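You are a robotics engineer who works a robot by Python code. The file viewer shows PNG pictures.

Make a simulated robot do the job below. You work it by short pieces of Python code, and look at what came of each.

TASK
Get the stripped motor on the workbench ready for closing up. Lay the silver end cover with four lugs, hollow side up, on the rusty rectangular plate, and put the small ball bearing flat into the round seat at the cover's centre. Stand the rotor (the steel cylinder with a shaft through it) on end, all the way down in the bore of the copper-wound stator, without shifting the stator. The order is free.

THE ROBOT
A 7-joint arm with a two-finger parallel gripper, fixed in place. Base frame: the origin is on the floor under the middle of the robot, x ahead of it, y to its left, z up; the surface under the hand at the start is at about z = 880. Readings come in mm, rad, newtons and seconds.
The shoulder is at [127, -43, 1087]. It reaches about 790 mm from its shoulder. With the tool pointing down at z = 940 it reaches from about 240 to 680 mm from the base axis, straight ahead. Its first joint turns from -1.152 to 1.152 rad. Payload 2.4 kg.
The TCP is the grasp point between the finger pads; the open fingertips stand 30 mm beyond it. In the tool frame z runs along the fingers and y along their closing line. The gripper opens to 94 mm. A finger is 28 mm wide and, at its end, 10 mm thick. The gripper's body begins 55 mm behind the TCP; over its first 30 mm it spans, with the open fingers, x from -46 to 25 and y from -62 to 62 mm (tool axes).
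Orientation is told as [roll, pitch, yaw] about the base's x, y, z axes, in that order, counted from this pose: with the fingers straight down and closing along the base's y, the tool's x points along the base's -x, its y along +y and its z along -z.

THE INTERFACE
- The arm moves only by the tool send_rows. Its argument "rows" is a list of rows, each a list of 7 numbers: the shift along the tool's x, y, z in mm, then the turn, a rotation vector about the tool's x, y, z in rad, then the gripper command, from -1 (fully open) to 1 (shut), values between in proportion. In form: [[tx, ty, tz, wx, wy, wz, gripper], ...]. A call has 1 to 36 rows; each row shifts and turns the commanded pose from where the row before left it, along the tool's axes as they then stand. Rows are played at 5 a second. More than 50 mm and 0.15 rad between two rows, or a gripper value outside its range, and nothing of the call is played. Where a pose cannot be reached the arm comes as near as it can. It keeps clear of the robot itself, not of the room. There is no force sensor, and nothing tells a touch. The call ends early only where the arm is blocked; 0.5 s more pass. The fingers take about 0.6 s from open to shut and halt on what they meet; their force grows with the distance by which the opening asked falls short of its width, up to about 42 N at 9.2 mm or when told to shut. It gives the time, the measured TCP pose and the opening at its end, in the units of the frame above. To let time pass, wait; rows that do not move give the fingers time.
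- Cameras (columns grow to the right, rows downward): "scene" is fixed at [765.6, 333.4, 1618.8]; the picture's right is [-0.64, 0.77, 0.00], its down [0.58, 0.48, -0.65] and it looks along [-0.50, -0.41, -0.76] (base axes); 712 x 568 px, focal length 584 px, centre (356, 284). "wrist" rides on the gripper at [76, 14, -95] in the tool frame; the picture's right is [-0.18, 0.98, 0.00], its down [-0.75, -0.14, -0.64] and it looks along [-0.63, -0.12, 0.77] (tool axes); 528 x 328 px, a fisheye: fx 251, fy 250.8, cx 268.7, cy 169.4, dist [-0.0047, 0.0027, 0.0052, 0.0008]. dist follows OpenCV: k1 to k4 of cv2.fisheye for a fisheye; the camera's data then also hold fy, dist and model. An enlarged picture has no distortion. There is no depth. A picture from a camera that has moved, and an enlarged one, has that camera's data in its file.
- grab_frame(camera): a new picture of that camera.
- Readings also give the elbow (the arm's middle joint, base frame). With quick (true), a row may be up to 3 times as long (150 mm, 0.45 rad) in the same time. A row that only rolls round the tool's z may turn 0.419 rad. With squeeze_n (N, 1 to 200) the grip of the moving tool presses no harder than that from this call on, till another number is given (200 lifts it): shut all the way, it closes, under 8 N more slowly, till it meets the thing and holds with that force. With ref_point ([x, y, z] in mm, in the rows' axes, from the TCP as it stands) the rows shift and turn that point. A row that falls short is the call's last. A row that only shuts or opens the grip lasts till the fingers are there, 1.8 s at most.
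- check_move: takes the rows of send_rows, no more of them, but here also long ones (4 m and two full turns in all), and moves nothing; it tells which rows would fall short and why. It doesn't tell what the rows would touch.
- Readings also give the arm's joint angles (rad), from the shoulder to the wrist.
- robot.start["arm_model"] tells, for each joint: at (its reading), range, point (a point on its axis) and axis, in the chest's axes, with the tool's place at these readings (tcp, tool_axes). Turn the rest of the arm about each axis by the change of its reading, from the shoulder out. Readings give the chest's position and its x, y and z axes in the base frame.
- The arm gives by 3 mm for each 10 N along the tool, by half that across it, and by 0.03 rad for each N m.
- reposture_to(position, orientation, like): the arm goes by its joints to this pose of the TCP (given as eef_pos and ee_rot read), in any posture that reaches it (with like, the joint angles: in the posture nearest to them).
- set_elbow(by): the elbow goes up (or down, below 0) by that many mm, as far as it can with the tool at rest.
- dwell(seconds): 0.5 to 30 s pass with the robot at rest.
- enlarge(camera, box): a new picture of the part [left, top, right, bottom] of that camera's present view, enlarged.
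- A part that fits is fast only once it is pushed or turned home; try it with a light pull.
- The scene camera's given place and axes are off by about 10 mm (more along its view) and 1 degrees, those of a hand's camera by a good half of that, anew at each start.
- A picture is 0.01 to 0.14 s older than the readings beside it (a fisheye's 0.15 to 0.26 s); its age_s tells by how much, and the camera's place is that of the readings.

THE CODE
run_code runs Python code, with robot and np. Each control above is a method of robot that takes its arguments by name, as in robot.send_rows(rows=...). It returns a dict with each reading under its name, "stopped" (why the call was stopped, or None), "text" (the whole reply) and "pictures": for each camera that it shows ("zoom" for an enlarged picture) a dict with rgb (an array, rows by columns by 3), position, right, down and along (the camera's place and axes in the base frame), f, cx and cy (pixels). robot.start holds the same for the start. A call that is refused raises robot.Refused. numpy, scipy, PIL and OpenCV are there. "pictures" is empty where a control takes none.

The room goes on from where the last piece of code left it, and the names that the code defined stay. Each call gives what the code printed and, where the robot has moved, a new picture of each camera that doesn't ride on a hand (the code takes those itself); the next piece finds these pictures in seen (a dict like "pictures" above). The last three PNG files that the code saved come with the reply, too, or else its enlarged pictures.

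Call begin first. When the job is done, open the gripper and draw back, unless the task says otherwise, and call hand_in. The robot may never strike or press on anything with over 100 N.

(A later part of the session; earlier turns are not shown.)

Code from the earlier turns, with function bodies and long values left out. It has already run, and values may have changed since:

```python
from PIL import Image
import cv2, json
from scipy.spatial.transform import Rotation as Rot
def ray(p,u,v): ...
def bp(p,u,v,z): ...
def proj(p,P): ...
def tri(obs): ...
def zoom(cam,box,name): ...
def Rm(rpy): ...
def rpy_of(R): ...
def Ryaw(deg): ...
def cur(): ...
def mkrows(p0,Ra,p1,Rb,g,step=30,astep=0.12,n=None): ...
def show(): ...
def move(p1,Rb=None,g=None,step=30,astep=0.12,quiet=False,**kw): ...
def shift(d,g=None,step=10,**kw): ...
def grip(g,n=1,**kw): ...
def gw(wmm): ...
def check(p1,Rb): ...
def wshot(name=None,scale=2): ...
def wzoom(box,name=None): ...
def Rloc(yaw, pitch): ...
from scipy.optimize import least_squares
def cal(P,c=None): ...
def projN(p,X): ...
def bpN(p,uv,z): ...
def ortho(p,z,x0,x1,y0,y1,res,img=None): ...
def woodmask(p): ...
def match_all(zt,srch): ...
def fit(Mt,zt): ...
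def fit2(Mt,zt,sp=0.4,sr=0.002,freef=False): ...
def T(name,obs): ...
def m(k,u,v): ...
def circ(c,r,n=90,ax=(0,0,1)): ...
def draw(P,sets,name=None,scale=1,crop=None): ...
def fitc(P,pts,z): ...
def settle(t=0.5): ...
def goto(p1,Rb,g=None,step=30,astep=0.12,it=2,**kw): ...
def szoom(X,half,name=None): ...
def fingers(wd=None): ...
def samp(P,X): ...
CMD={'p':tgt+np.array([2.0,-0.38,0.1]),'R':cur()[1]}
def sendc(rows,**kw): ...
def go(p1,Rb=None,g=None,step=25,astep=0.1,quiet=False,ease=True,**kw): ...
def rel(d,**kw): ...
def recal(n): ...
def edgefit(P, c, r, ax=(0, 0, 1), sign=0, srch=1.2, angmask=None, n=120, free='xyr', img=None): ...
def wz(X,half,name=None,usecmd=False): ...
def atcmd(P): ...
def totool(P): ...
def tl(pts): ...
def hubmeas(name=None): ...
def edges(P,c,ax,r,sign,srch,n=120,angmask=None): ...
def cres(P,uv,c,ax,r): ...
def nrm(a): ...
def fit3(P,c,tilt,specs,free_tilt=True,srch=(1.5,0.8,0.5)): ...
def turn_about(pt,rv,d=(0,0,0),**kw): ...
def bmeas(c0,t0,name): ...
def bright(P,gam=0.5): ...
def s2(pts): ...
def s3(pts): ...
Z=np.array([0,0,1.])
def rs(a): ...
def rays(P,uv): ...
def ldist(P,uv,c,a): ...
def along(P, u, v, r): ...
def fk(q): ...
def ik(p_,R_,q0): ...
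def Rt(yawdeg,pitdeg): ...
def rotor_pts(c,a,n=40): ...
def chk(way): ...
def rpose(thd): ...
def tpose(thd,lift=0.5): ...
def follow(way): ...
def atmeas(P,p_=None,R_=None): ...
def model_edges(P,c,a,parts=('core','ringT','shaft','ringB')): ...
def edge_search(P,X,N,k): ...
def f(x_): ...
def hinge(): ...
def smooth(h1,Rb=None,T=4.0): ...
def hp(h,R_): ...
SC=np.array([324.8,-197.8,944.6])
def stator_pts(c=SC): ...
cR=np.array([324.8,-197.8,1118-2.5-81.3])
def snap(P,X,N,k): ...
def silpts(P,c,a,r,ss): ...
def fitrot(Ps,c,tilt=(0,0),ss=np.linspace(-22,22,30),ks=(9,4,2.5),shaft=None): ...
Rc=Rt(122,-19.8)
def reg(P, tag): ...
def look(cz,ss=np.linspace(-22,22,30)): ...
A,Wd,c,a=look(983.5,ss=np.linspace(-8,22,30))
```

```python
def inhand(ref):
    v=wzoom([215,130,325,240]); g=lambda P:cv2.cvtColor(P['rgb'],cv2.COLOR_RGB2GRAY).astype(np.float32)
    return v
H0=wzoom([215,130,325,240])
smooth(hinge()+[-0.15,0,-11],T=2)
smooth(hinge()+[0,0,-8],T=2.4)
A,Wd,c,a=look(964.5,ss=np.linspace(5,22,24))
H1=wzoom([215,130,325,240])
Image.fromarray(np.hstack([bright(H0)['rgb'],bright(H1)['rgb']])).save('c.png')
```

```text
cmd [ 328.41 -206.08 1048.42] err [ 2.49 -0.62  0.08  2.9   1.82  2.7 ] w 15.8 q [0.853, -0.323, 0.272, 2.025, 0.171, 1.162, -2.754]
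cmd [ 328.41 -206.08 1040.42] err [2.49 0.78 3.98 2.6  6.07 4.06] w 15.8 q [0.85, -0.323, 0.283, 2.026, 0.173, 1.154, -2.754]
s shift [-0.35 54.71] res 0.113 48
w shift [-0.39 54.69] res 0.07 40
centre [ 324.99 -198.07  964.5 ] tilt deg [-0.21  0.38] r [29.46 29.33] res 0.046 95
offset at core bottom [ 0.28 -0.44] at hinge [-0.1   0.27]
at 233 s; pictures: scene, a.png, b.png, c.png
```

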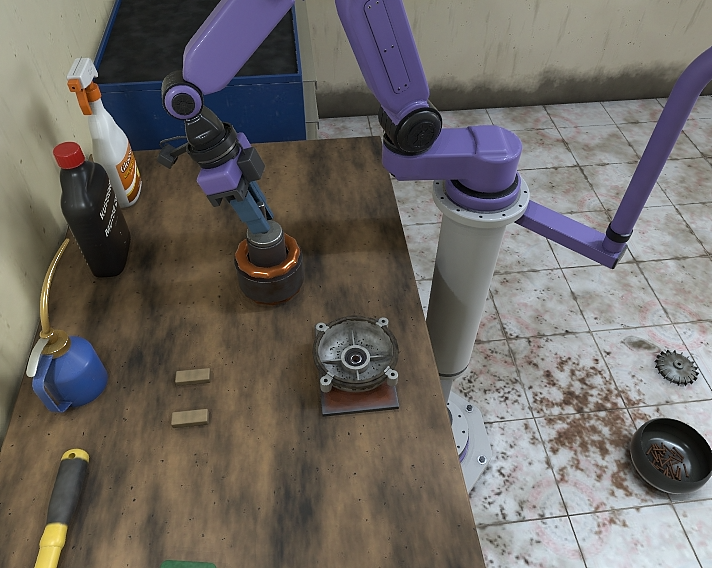

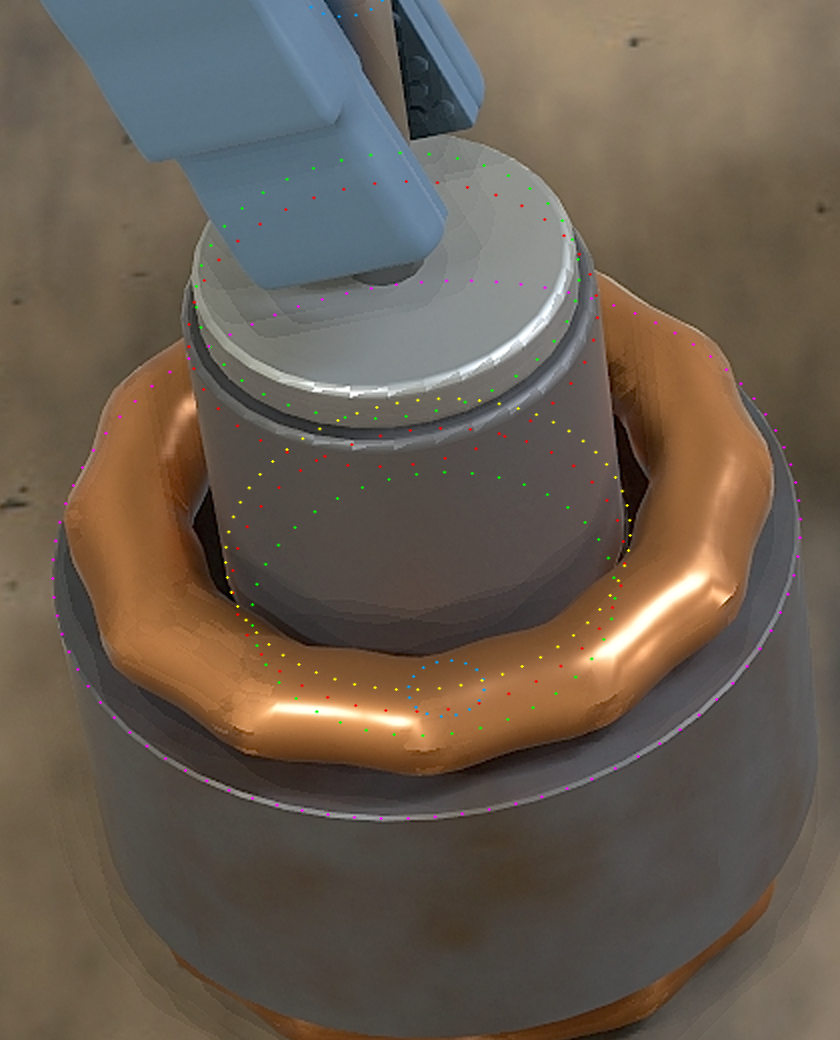

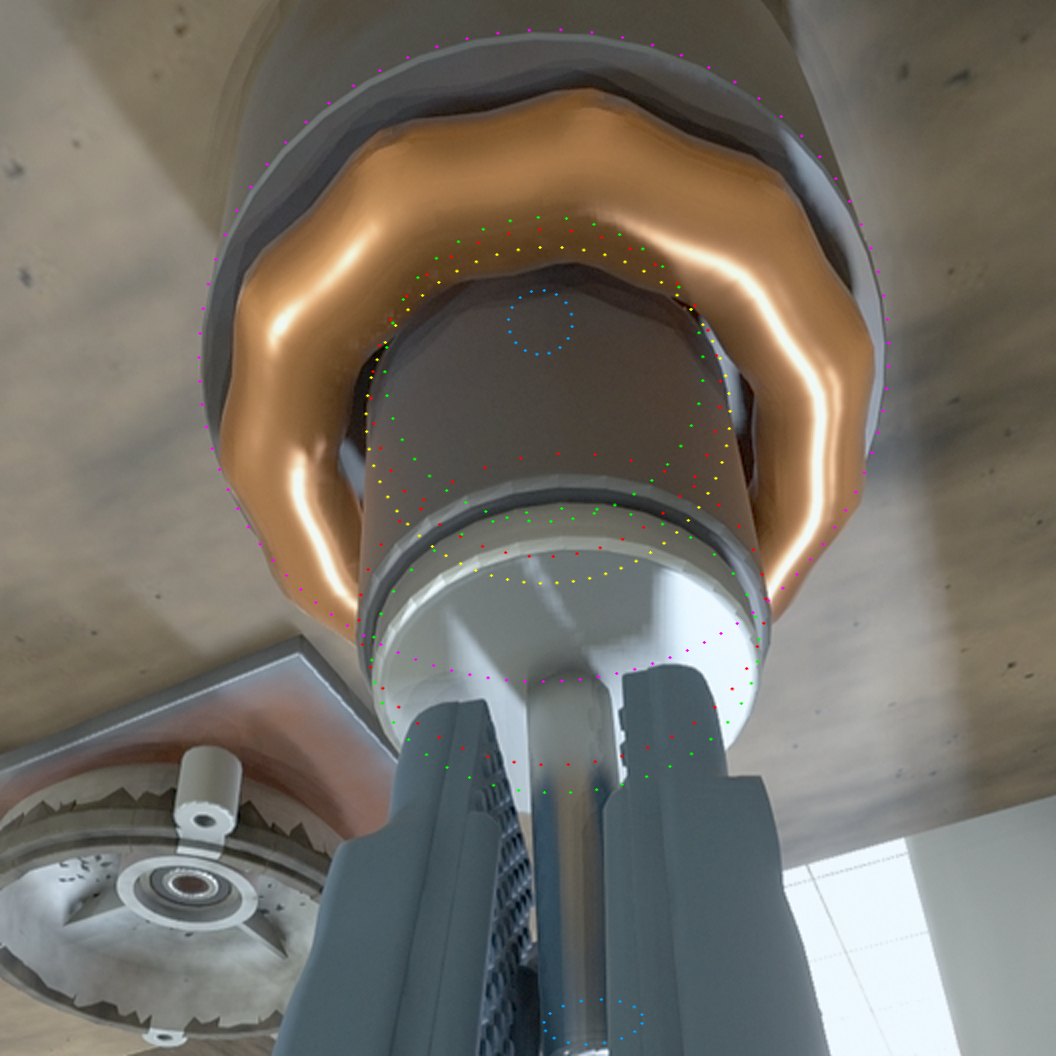

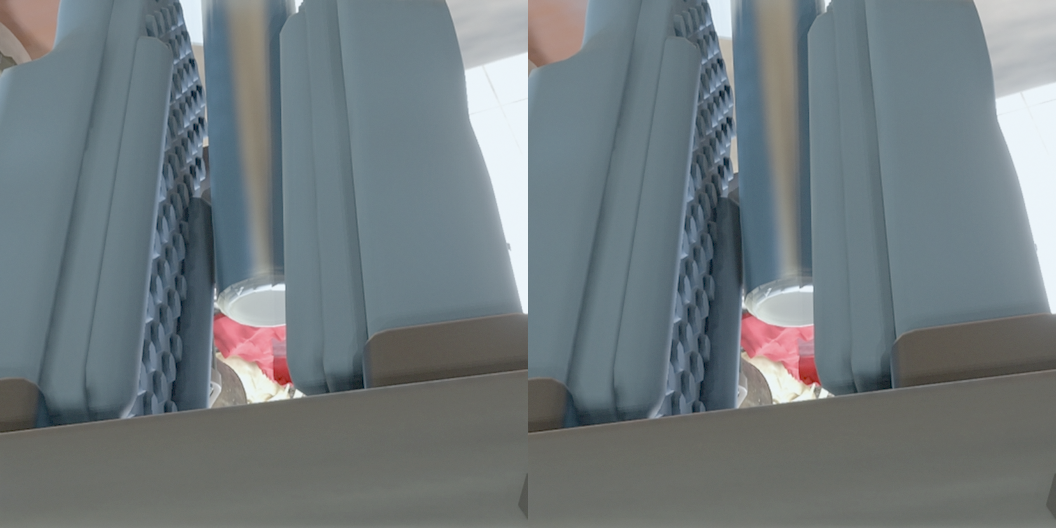

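```python
def ringz(A,c,a):
    # height of the rotor from the far/near outline of its top ring in the scene picture
    best=[]
    im=cv2.GaussianBlur(cv2.cvtColor(A['rgb'],cv2.COLOR_RGB2GRAY).astype(np.float32),(0,0),0.8)
    v=A['position']-c; v[2]=0; e1=v/np.linalg.norm(v); e2=np.cross(Z,e1)
    t=np.radians(np.linspace(-40,50,60)); U=np.cos(t)[:,None]*e1+np.sin(t)[:,None]*e2
    for ds in np.arange(-9,9,0.1):
        uv=projN(A,c+a*(33+ds)+26.6*U).astype(np.float32)
        best.append((cv2.remap(im,uv[None,:,0],uv[None,:,1],cv2.INTER_LINEAR).mean(),ds))
    return round(c[2]+max(best)[1],1)
print('resting z',ringz(A,c,a))
smooth(hinge()+[0,0,5.5],T=1.6)
A,Wd,c,a=look(970,ss=np.linspace(0,22,30)); print('z',ringz(A,c,a))
```

```text
resting z 969.6
cmd [ 328.41 -206.08 1045.92] err [ 2.39 -2.42  0.98  1.41  4.21  1.72] w 15.8 q [0.852, -0.321, 0.281, 2.023, 0.173, 1.155, -2.754]
s shift [-0.4 54.7] res 0.108 47
w shift [ 1.22 54.64] res 0.07 45
centre [ 325.41 -198.32  970.  ] tilt deg [-0.14  0.47] r [29.02 29.73] res 0.061 104
offset at core bottom [ 0.68 -0.72] at hinge [0.41 0.15]
z 971.2
at 236 s; pictures: scene, a.png, b.png
```

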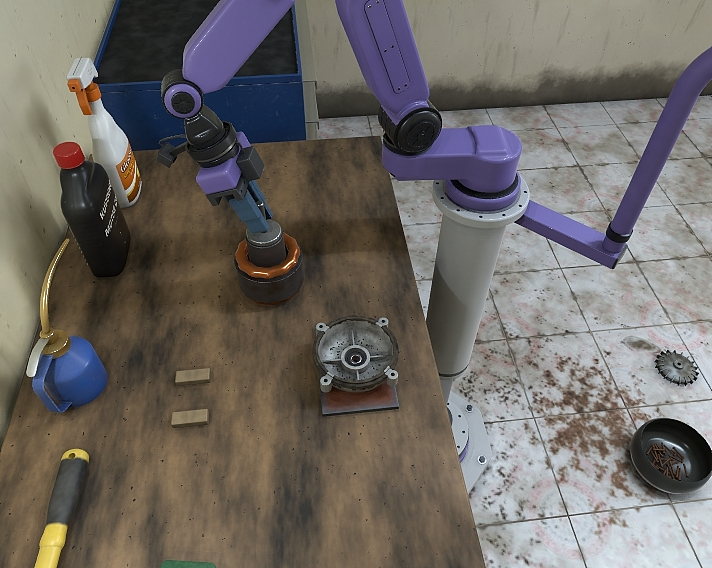

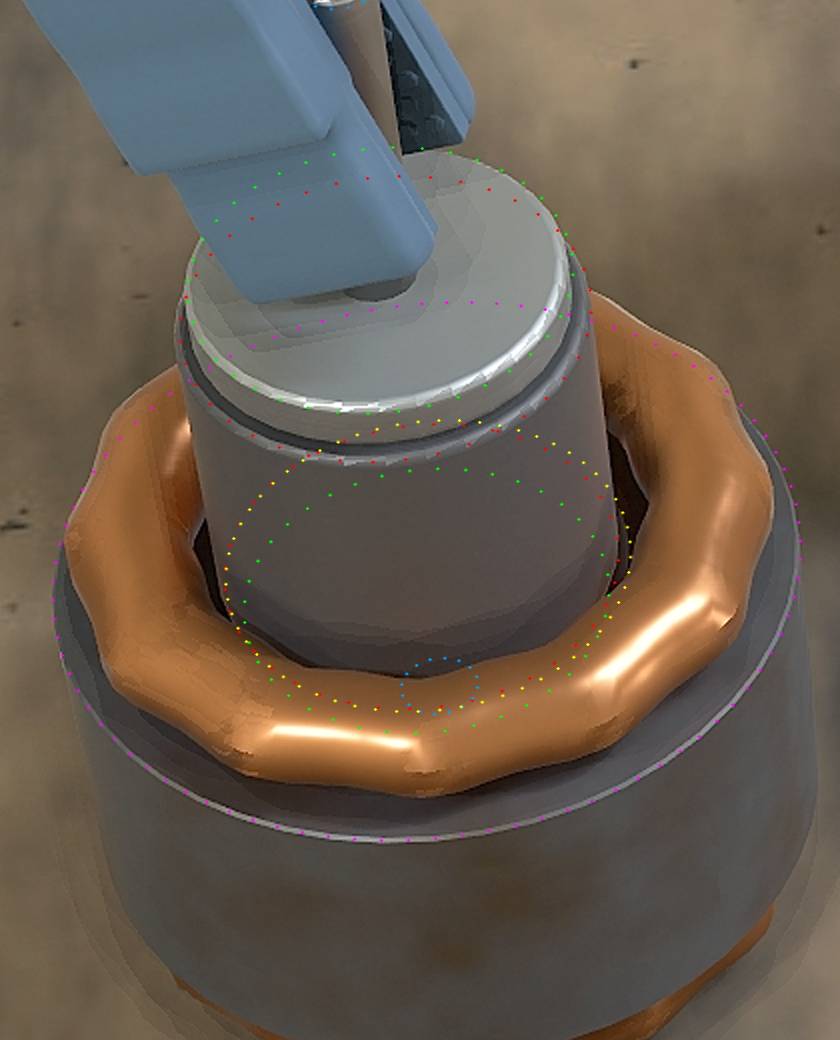

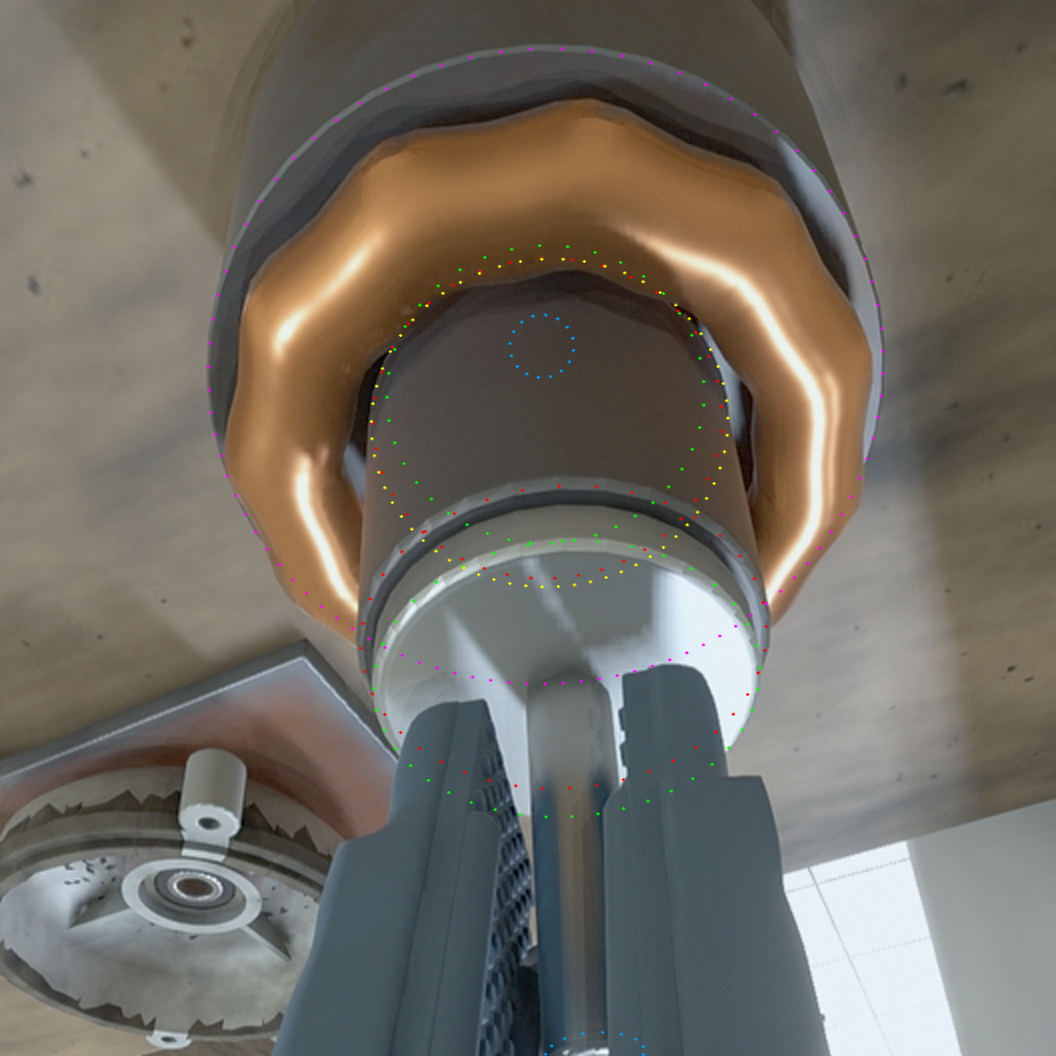

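```python
Rc=Rt(122,-20.3)
smooth(hinge()+[-0.3,0.15,0],Rc,T=1.6)
A,Wd,c,a=look(971,ss=np.linspace(-5,22,30)); print('z',ringz(A,c,a))
```

```text
cmd [ 328.09 -205.89 1045.83] err [ 2.51 -2.11  1.57 -3.94  1.96  2.08] w 15.8 q [0.852, -0.321, 0.283, 2.019, 0.173, 1.162, -2.754]
s shift [-0.45 54.65] res 0.121 44
w shift [ 0.4  54.47] res 0.089 39
centre [ 325.1  -198.29  971.  ] tilt deg [0.23 0.21] r [29.46 29.43] res 0.058 119
offset at core bottom [ 0.21 -0.58] at hinge [ 0.62 -0.19]
z 971.4
at 238 s; pictures: scene, a.png, b.png
```

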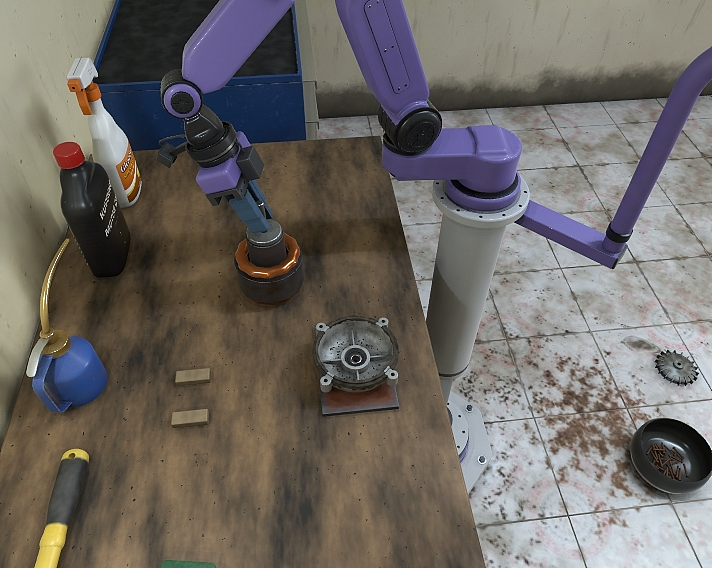

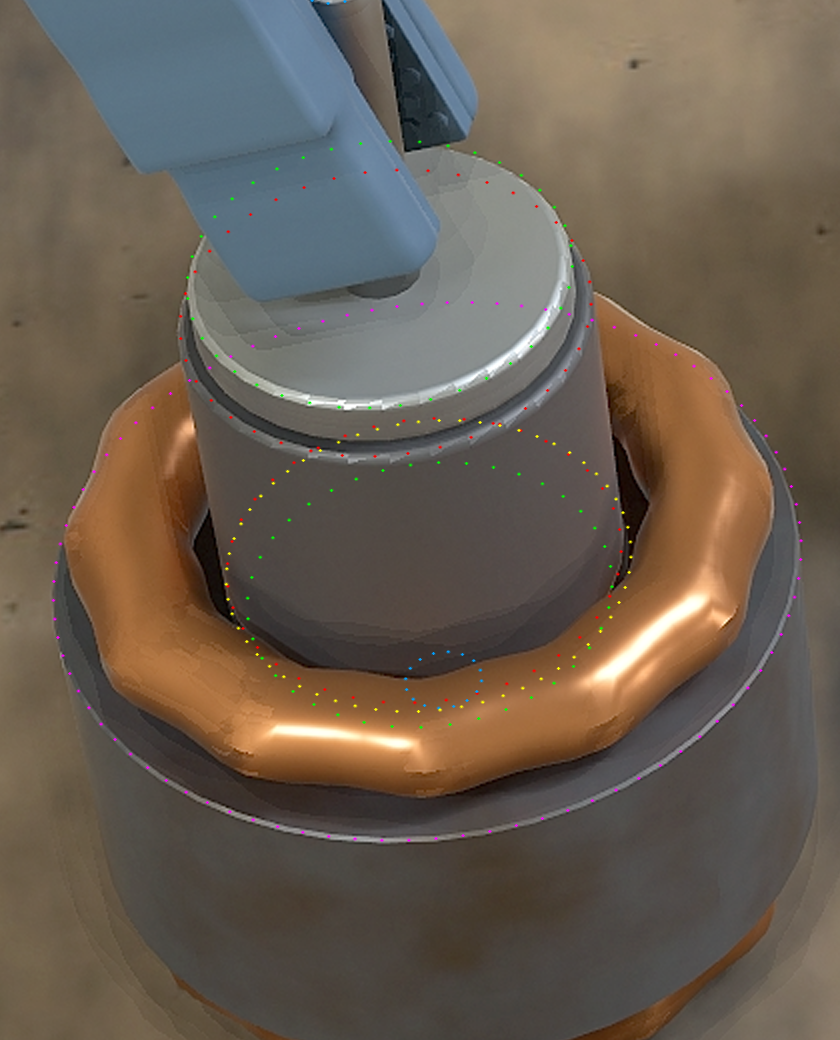

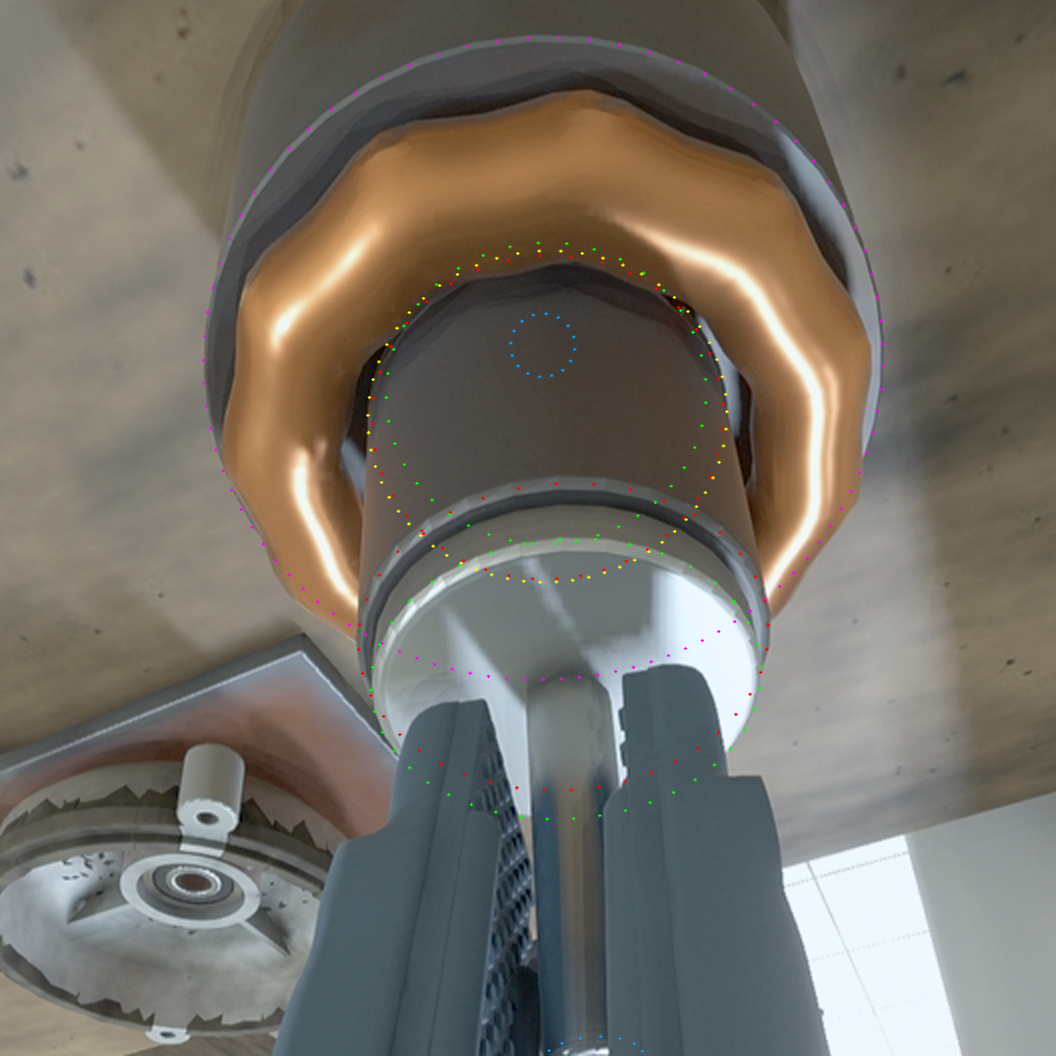

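```python
smooth(hinge()+[-0.35,0.7,0],T=1.2)
A,Wd,c,a=look(971,ss=np.linspace(-5,22,30)); print('z',ringz(A,c,a))
o=(c-25*a-SC)[:2]
if np.linalg.norm(o)>0.35:
    smooth(hinge()+[-o[0],-o[1],0],T=1.2)
    A,Wd,c,a=look(971,ss=np.linspace(-5,22,30)); print('z',ringz(A,c,a))
smooth(hinge()+[0,0,-5.5],T=2.4)
A,Wd,c,a=look(967,ss=np.linspace(0,22,30)); print('z',ringz(A,c,a))
```

```text
cmd [ 327.74 -205.19 1045.83] err [ 1.86 -1.61  0.27 -3.94  1.96  2.08] w 15.8 q [0.853, -0.321, 0.279, 2.023, 0.173, 1.162, -2.756]
s shift [-0.4 54.7] res 0.112 47
w shift [ 0.55 54.34] res 0.068 32
centre [ 324.12 -198.22  971.  ] tilt deg [0.07 0.2 ] r [29.47 29.35] res 0.063 120
offset at core bottom [-0.71 -0.5 ] at hinge [-0.57 -0.14]
z 971.4
cmd [ 328.44 -204.69 1045.83] err [ 2.36 -0.91  0.97 -3.94  1.96  2.08] w 15.8 q [0.85, -0.321, 0.281, 2.025, 0.175, 1.159, -2.754]
s shift [-0.38 54.71] res 0.088 47
w shift [ 0.33 54.64] res 0.102 32
centre [ 325.   -196.97  971.  ] tilt deg [0.22 0.23] r [29.45 29.42] res 0.058 119
offset at core bottom [0.11 0.73] at hinge [0.51 1.15]
z 971.2
cmd [ 328.44 -204.69 1040.33] err [ 2.36 -1.81  3.57  3.48  3.29  3.05] w 15.8 q [0.853, -0.319, 0.288, 2.021, 0.178, 1.161, -2.761]
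s shift [-0.51 54.66] res 0.114 45
w shift [ 0.13 54.61] res 0.088 28
centre [ 324.98 -197.31  967.  ] tilt deg [ 0.08 -0.43] r [29.45 29.33] res 0.057 117
offset at core bottom [0.14 0.68] at hinge [ 0.29 -0.12]
z 970.2
at 246 s; pictures: scene, a.png, b.png
```

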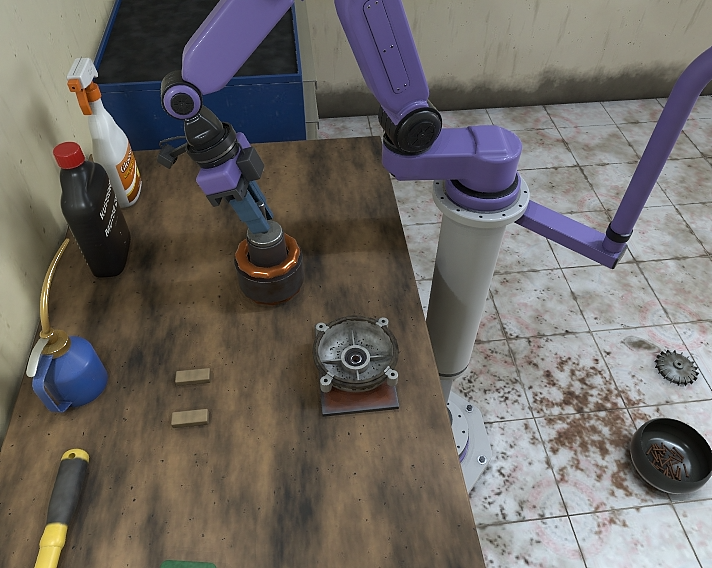

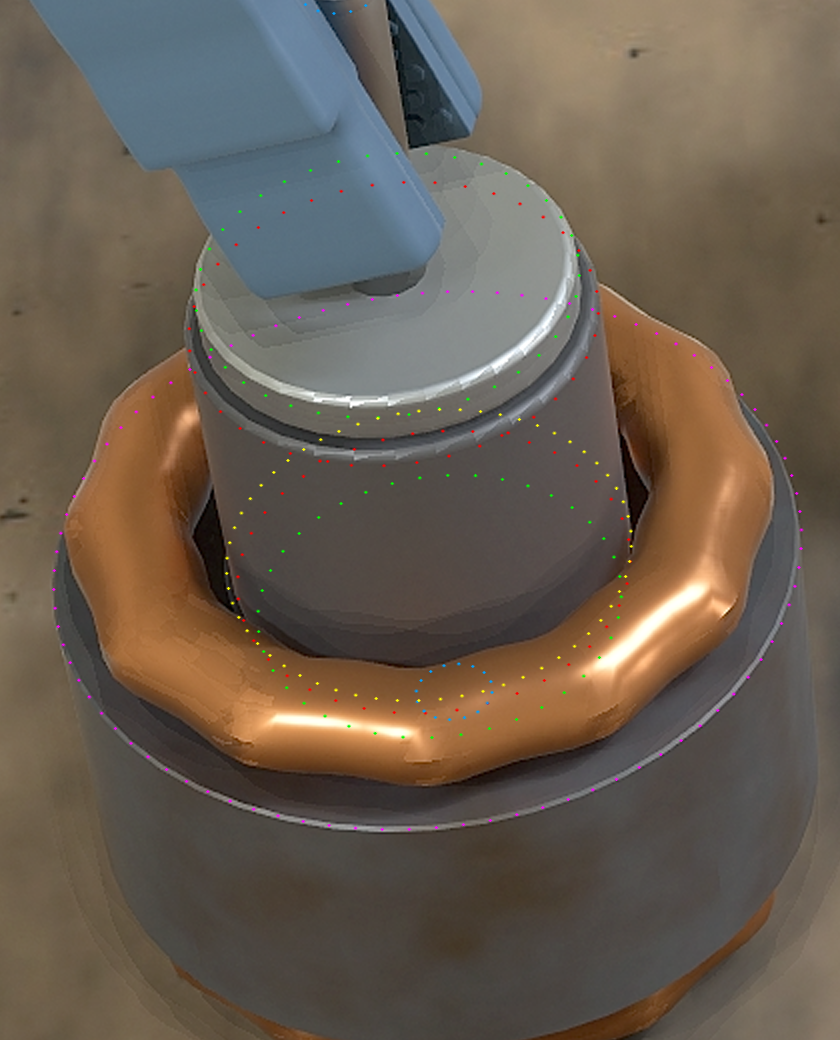

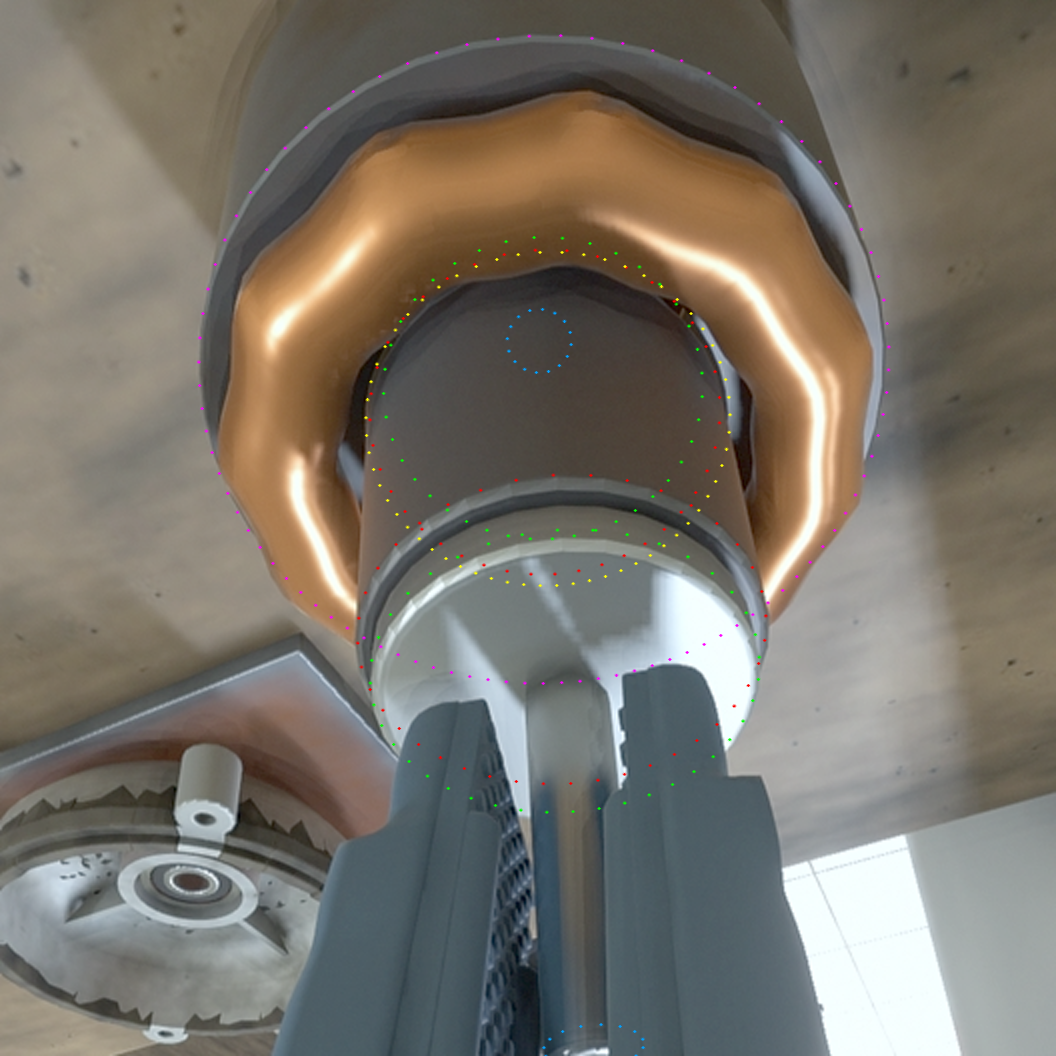

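```python
smooth(hinge()+[-0.2,-0.45,8.5],T=2)
A,Wd,c,a=look(974,ss=np.linspace(-5,22,30)); print('z',ringz(A,c,a))
```

```text
cmd [ 328.24 -205.14 1048.83] err [ 1.86 -1.86  1.07 -1.75  2.23  0.74] w 15.8 q [0.852, -0.319, 0.276, 2.016, 0.171, 1.173, -2.754]
s shift [-0.38 54.7 ] res 0.132 47
w shift [ 0.34 54.59] res 0.068 43
centre [ 324.69 -198.19  974.  ] tilt deg [ 0.1  -0.08] r [29.47 29.25] res 0.056 117
offset at core bottom [-0.15 -0.36] at hinge [ 0.04 -0.51]
z 974.6
at 249 s; pictures: scene, a.png, b.png
```

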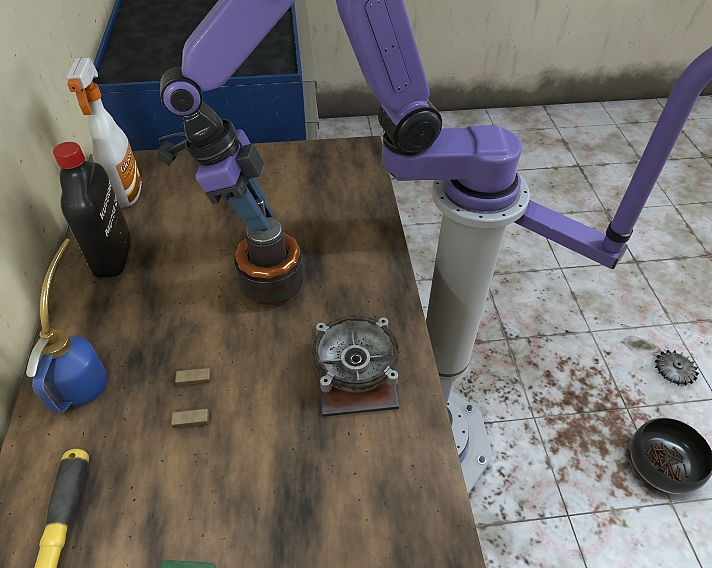

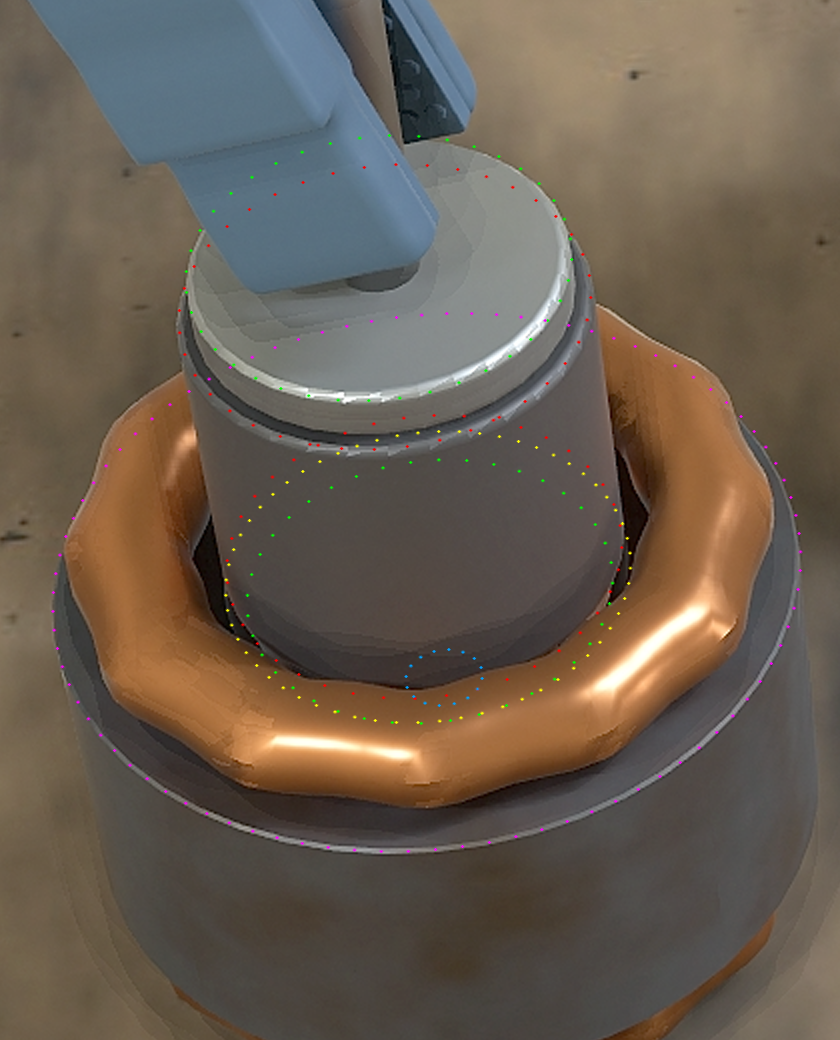

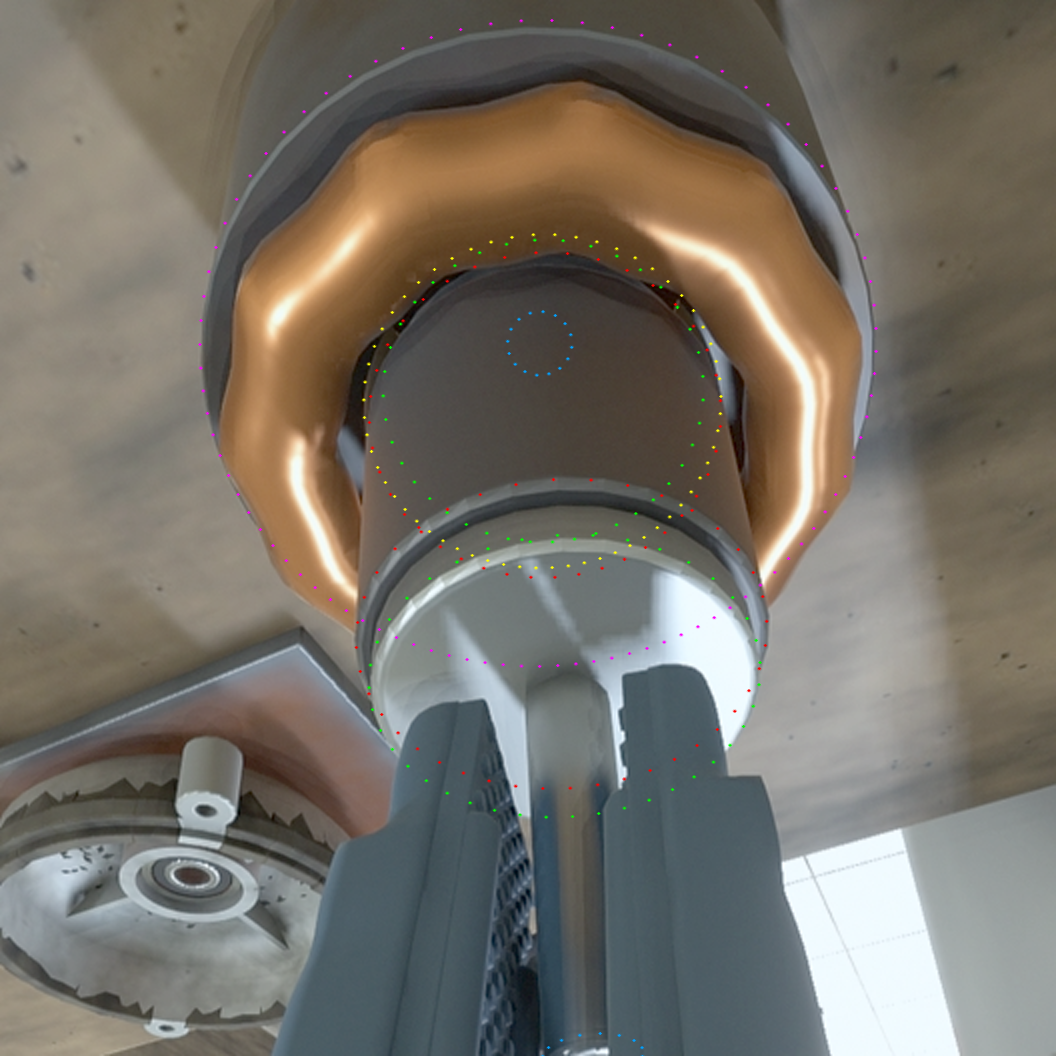

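```python
B0=hinge()-[0,0,106]; p00,R00=CMD['p'].copy(),CMD['R'].copy()
Bc=B0+[0.1,0.2,-4.6]
u=R00[:,1].copy(); u[2]=0; u/=np.linalg.norm(u); print(u)
def bpose(beta,du,dz):
    Rr_=Rot.from_rotvec(np.cross(Z,u)*np.radians(beta)).as_matrix()
    return Bc+u*du+[0,0,dz]+Rr_@(p00-B0),Rr_@R00
BS=[np.array([0,0,4.6])]
def bgo(beta,du,dz,T=1.6):
    n=int(round(T*5)); s0=BS[0]; s1=np.array([beta,du,dz],float)
    follow([bpose(*(s0+(s1-s0)*(0.5-0.5*np.cos(np.pi*i/n)))) for i in range(1,n+1)]); BS[0]=s1
bgo(4,-1.3,4.0,2.4)
bgo(4,-1.3,0.7,1.6)
bgo(4,1.3,0.0,1.6)
bgo(2,1.2,-1.2,1.6)
bgo(0.5,0.9,-3,1.6)
bgo(0,0.3,-6,1.6)
A,Wd,c,a=look(965,ss=np.linspace(2,22,30)); print('z',ringz(A,c,a))
```

```text
[-0.85 -0.53  0.  ]
cmd [ 323.51 -207.96 1047.98] err [ 1.79 -0.64  0.22  4.76  4.76  3.4 ] w 15.8 q [0.885, -0.316, 0.262, 2.047, 0.23, 1.145, -2.841]
cmd [ 323.51 -207.96 1044.68] err [ 2.79 -1.04  2.02  5.39  7.42  4.1 ] w 15.8 q [0.883, -0.314, 0.271, 2.047, 0.232, 1.14, -2.843]
cmd [ 321.31 -209.34 1043.98] err [ 2.99 -0.46  2.42  3.82  0.75  1.35] w 15.8 q [0.888, -0.314, 0.265, 2.053, 0.234, 1.134, -2.85]
cmd [ 324.36 -207.43 1042.96] err [ 1.94 -1.77  2.54  6.73  2.34  0.17] w 15.8 q [0.871, -0.316, 0.274, 2.039, 0.204, 1.148, -2.805]
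cmd [ 326.84 -205.88 1041.22] err [ 2.36 -2.62  3.28  4.83  1.17 -0.12] w 15.8 q [0.857, -0.316, 0.286, 2.023, 0.187, 1.157, -2.775]
cmd [ 328.09 -205.1  1038.23] err [ 1.11 -3.3   6.27  8.51  0.92  3.3 ] w 15.8 q [0.855, -0.316, 0.29, 2.019, 0.182, 1.162, -2.77]
s shift [-0.42 54.75] res 0.094 47
w shift [ 1.5  54.51] res 0.103 41
centre [ 324.75 -197.36  965.  ] tilt deg [-0.07 -1.27] r [29.47 29.45] res 0.053 116
offset at core bottom [-0.03  1.  ] at hinge [-0.15 -1.35]
z 970.0
at 262 s; pictures: scene, a.png, b.png
```

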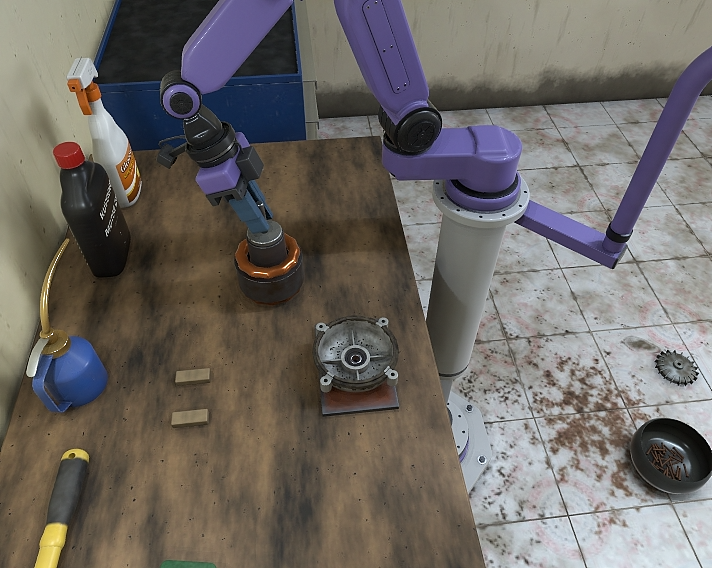

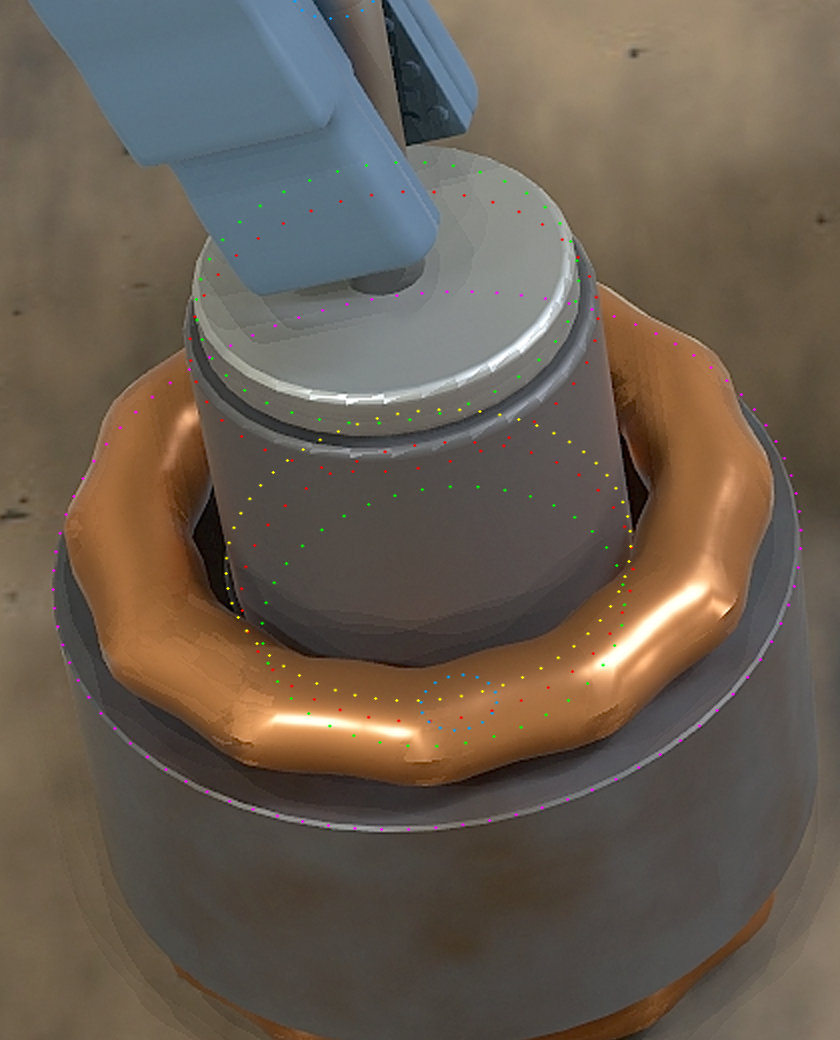

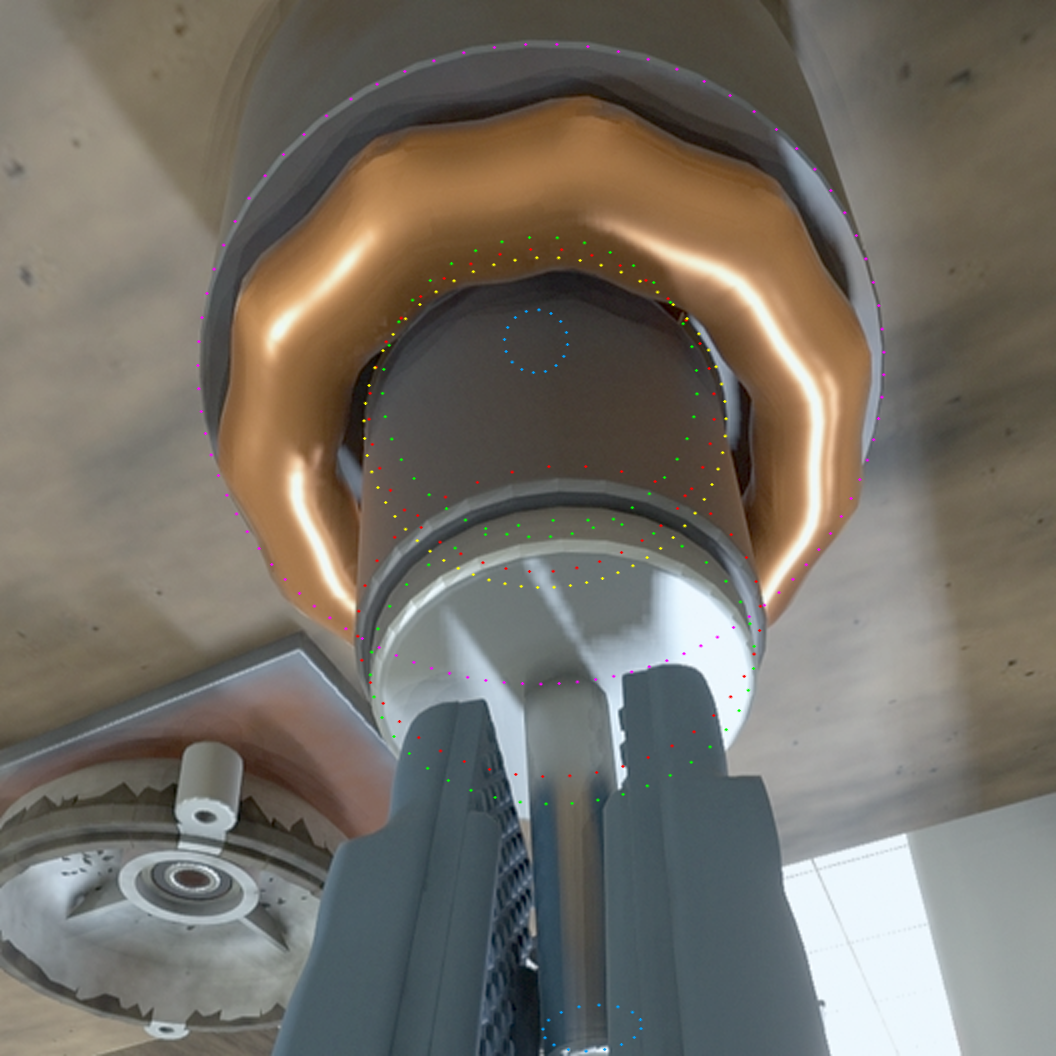

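```python
bgo(0,0,4.6,2.4)
A,Wd,c,a=look(974,ss=np.linspace(-5,22,30)); print('z',ringz(A,c,a))
v_=np.cross(Z,u); print('v',v_,'offset u,v',(c-25*a-SC)@u,(c-25*a-SC)@v_,'tilt u,v',np.degrees(a@u),np.degrees(a@v_))
H2=wzoom([215,130,325,240])
Image.fromarray(np.hstack([bright(H0)['rgb'],bright(H2)['rgb']])).save('c.png')
```

```text
cmd [ 328.34 -204.94 1048.83] err [ 2.86 -1.06  0.37  1.94  0.11  0.35] w 15.8 q [0.85, -0.319, 0.272, 2.023, 0.178, 1.169, -2.758]
s shift [-0.43 54.7 ] res 0.149 44
w shift [-0.34 54.56] res 0.08 42
centre [ 324.98 -196.35  974.  ] tilt deg [-0.14 -0.41] r [29.47 29.51] res 0.066 118
offset at core bottom [0.24 1.63] at hinge [-0.01  0.88]
z 974.0
v [ 0.53 -0.85  0.  ] offset u,v -1.0657194689486371 -1.258444303106513 tilt u,v 0.3301130185292441 0.2731685292737197
at 266 s; pictures: scene, a.png, b.png, c.png
```

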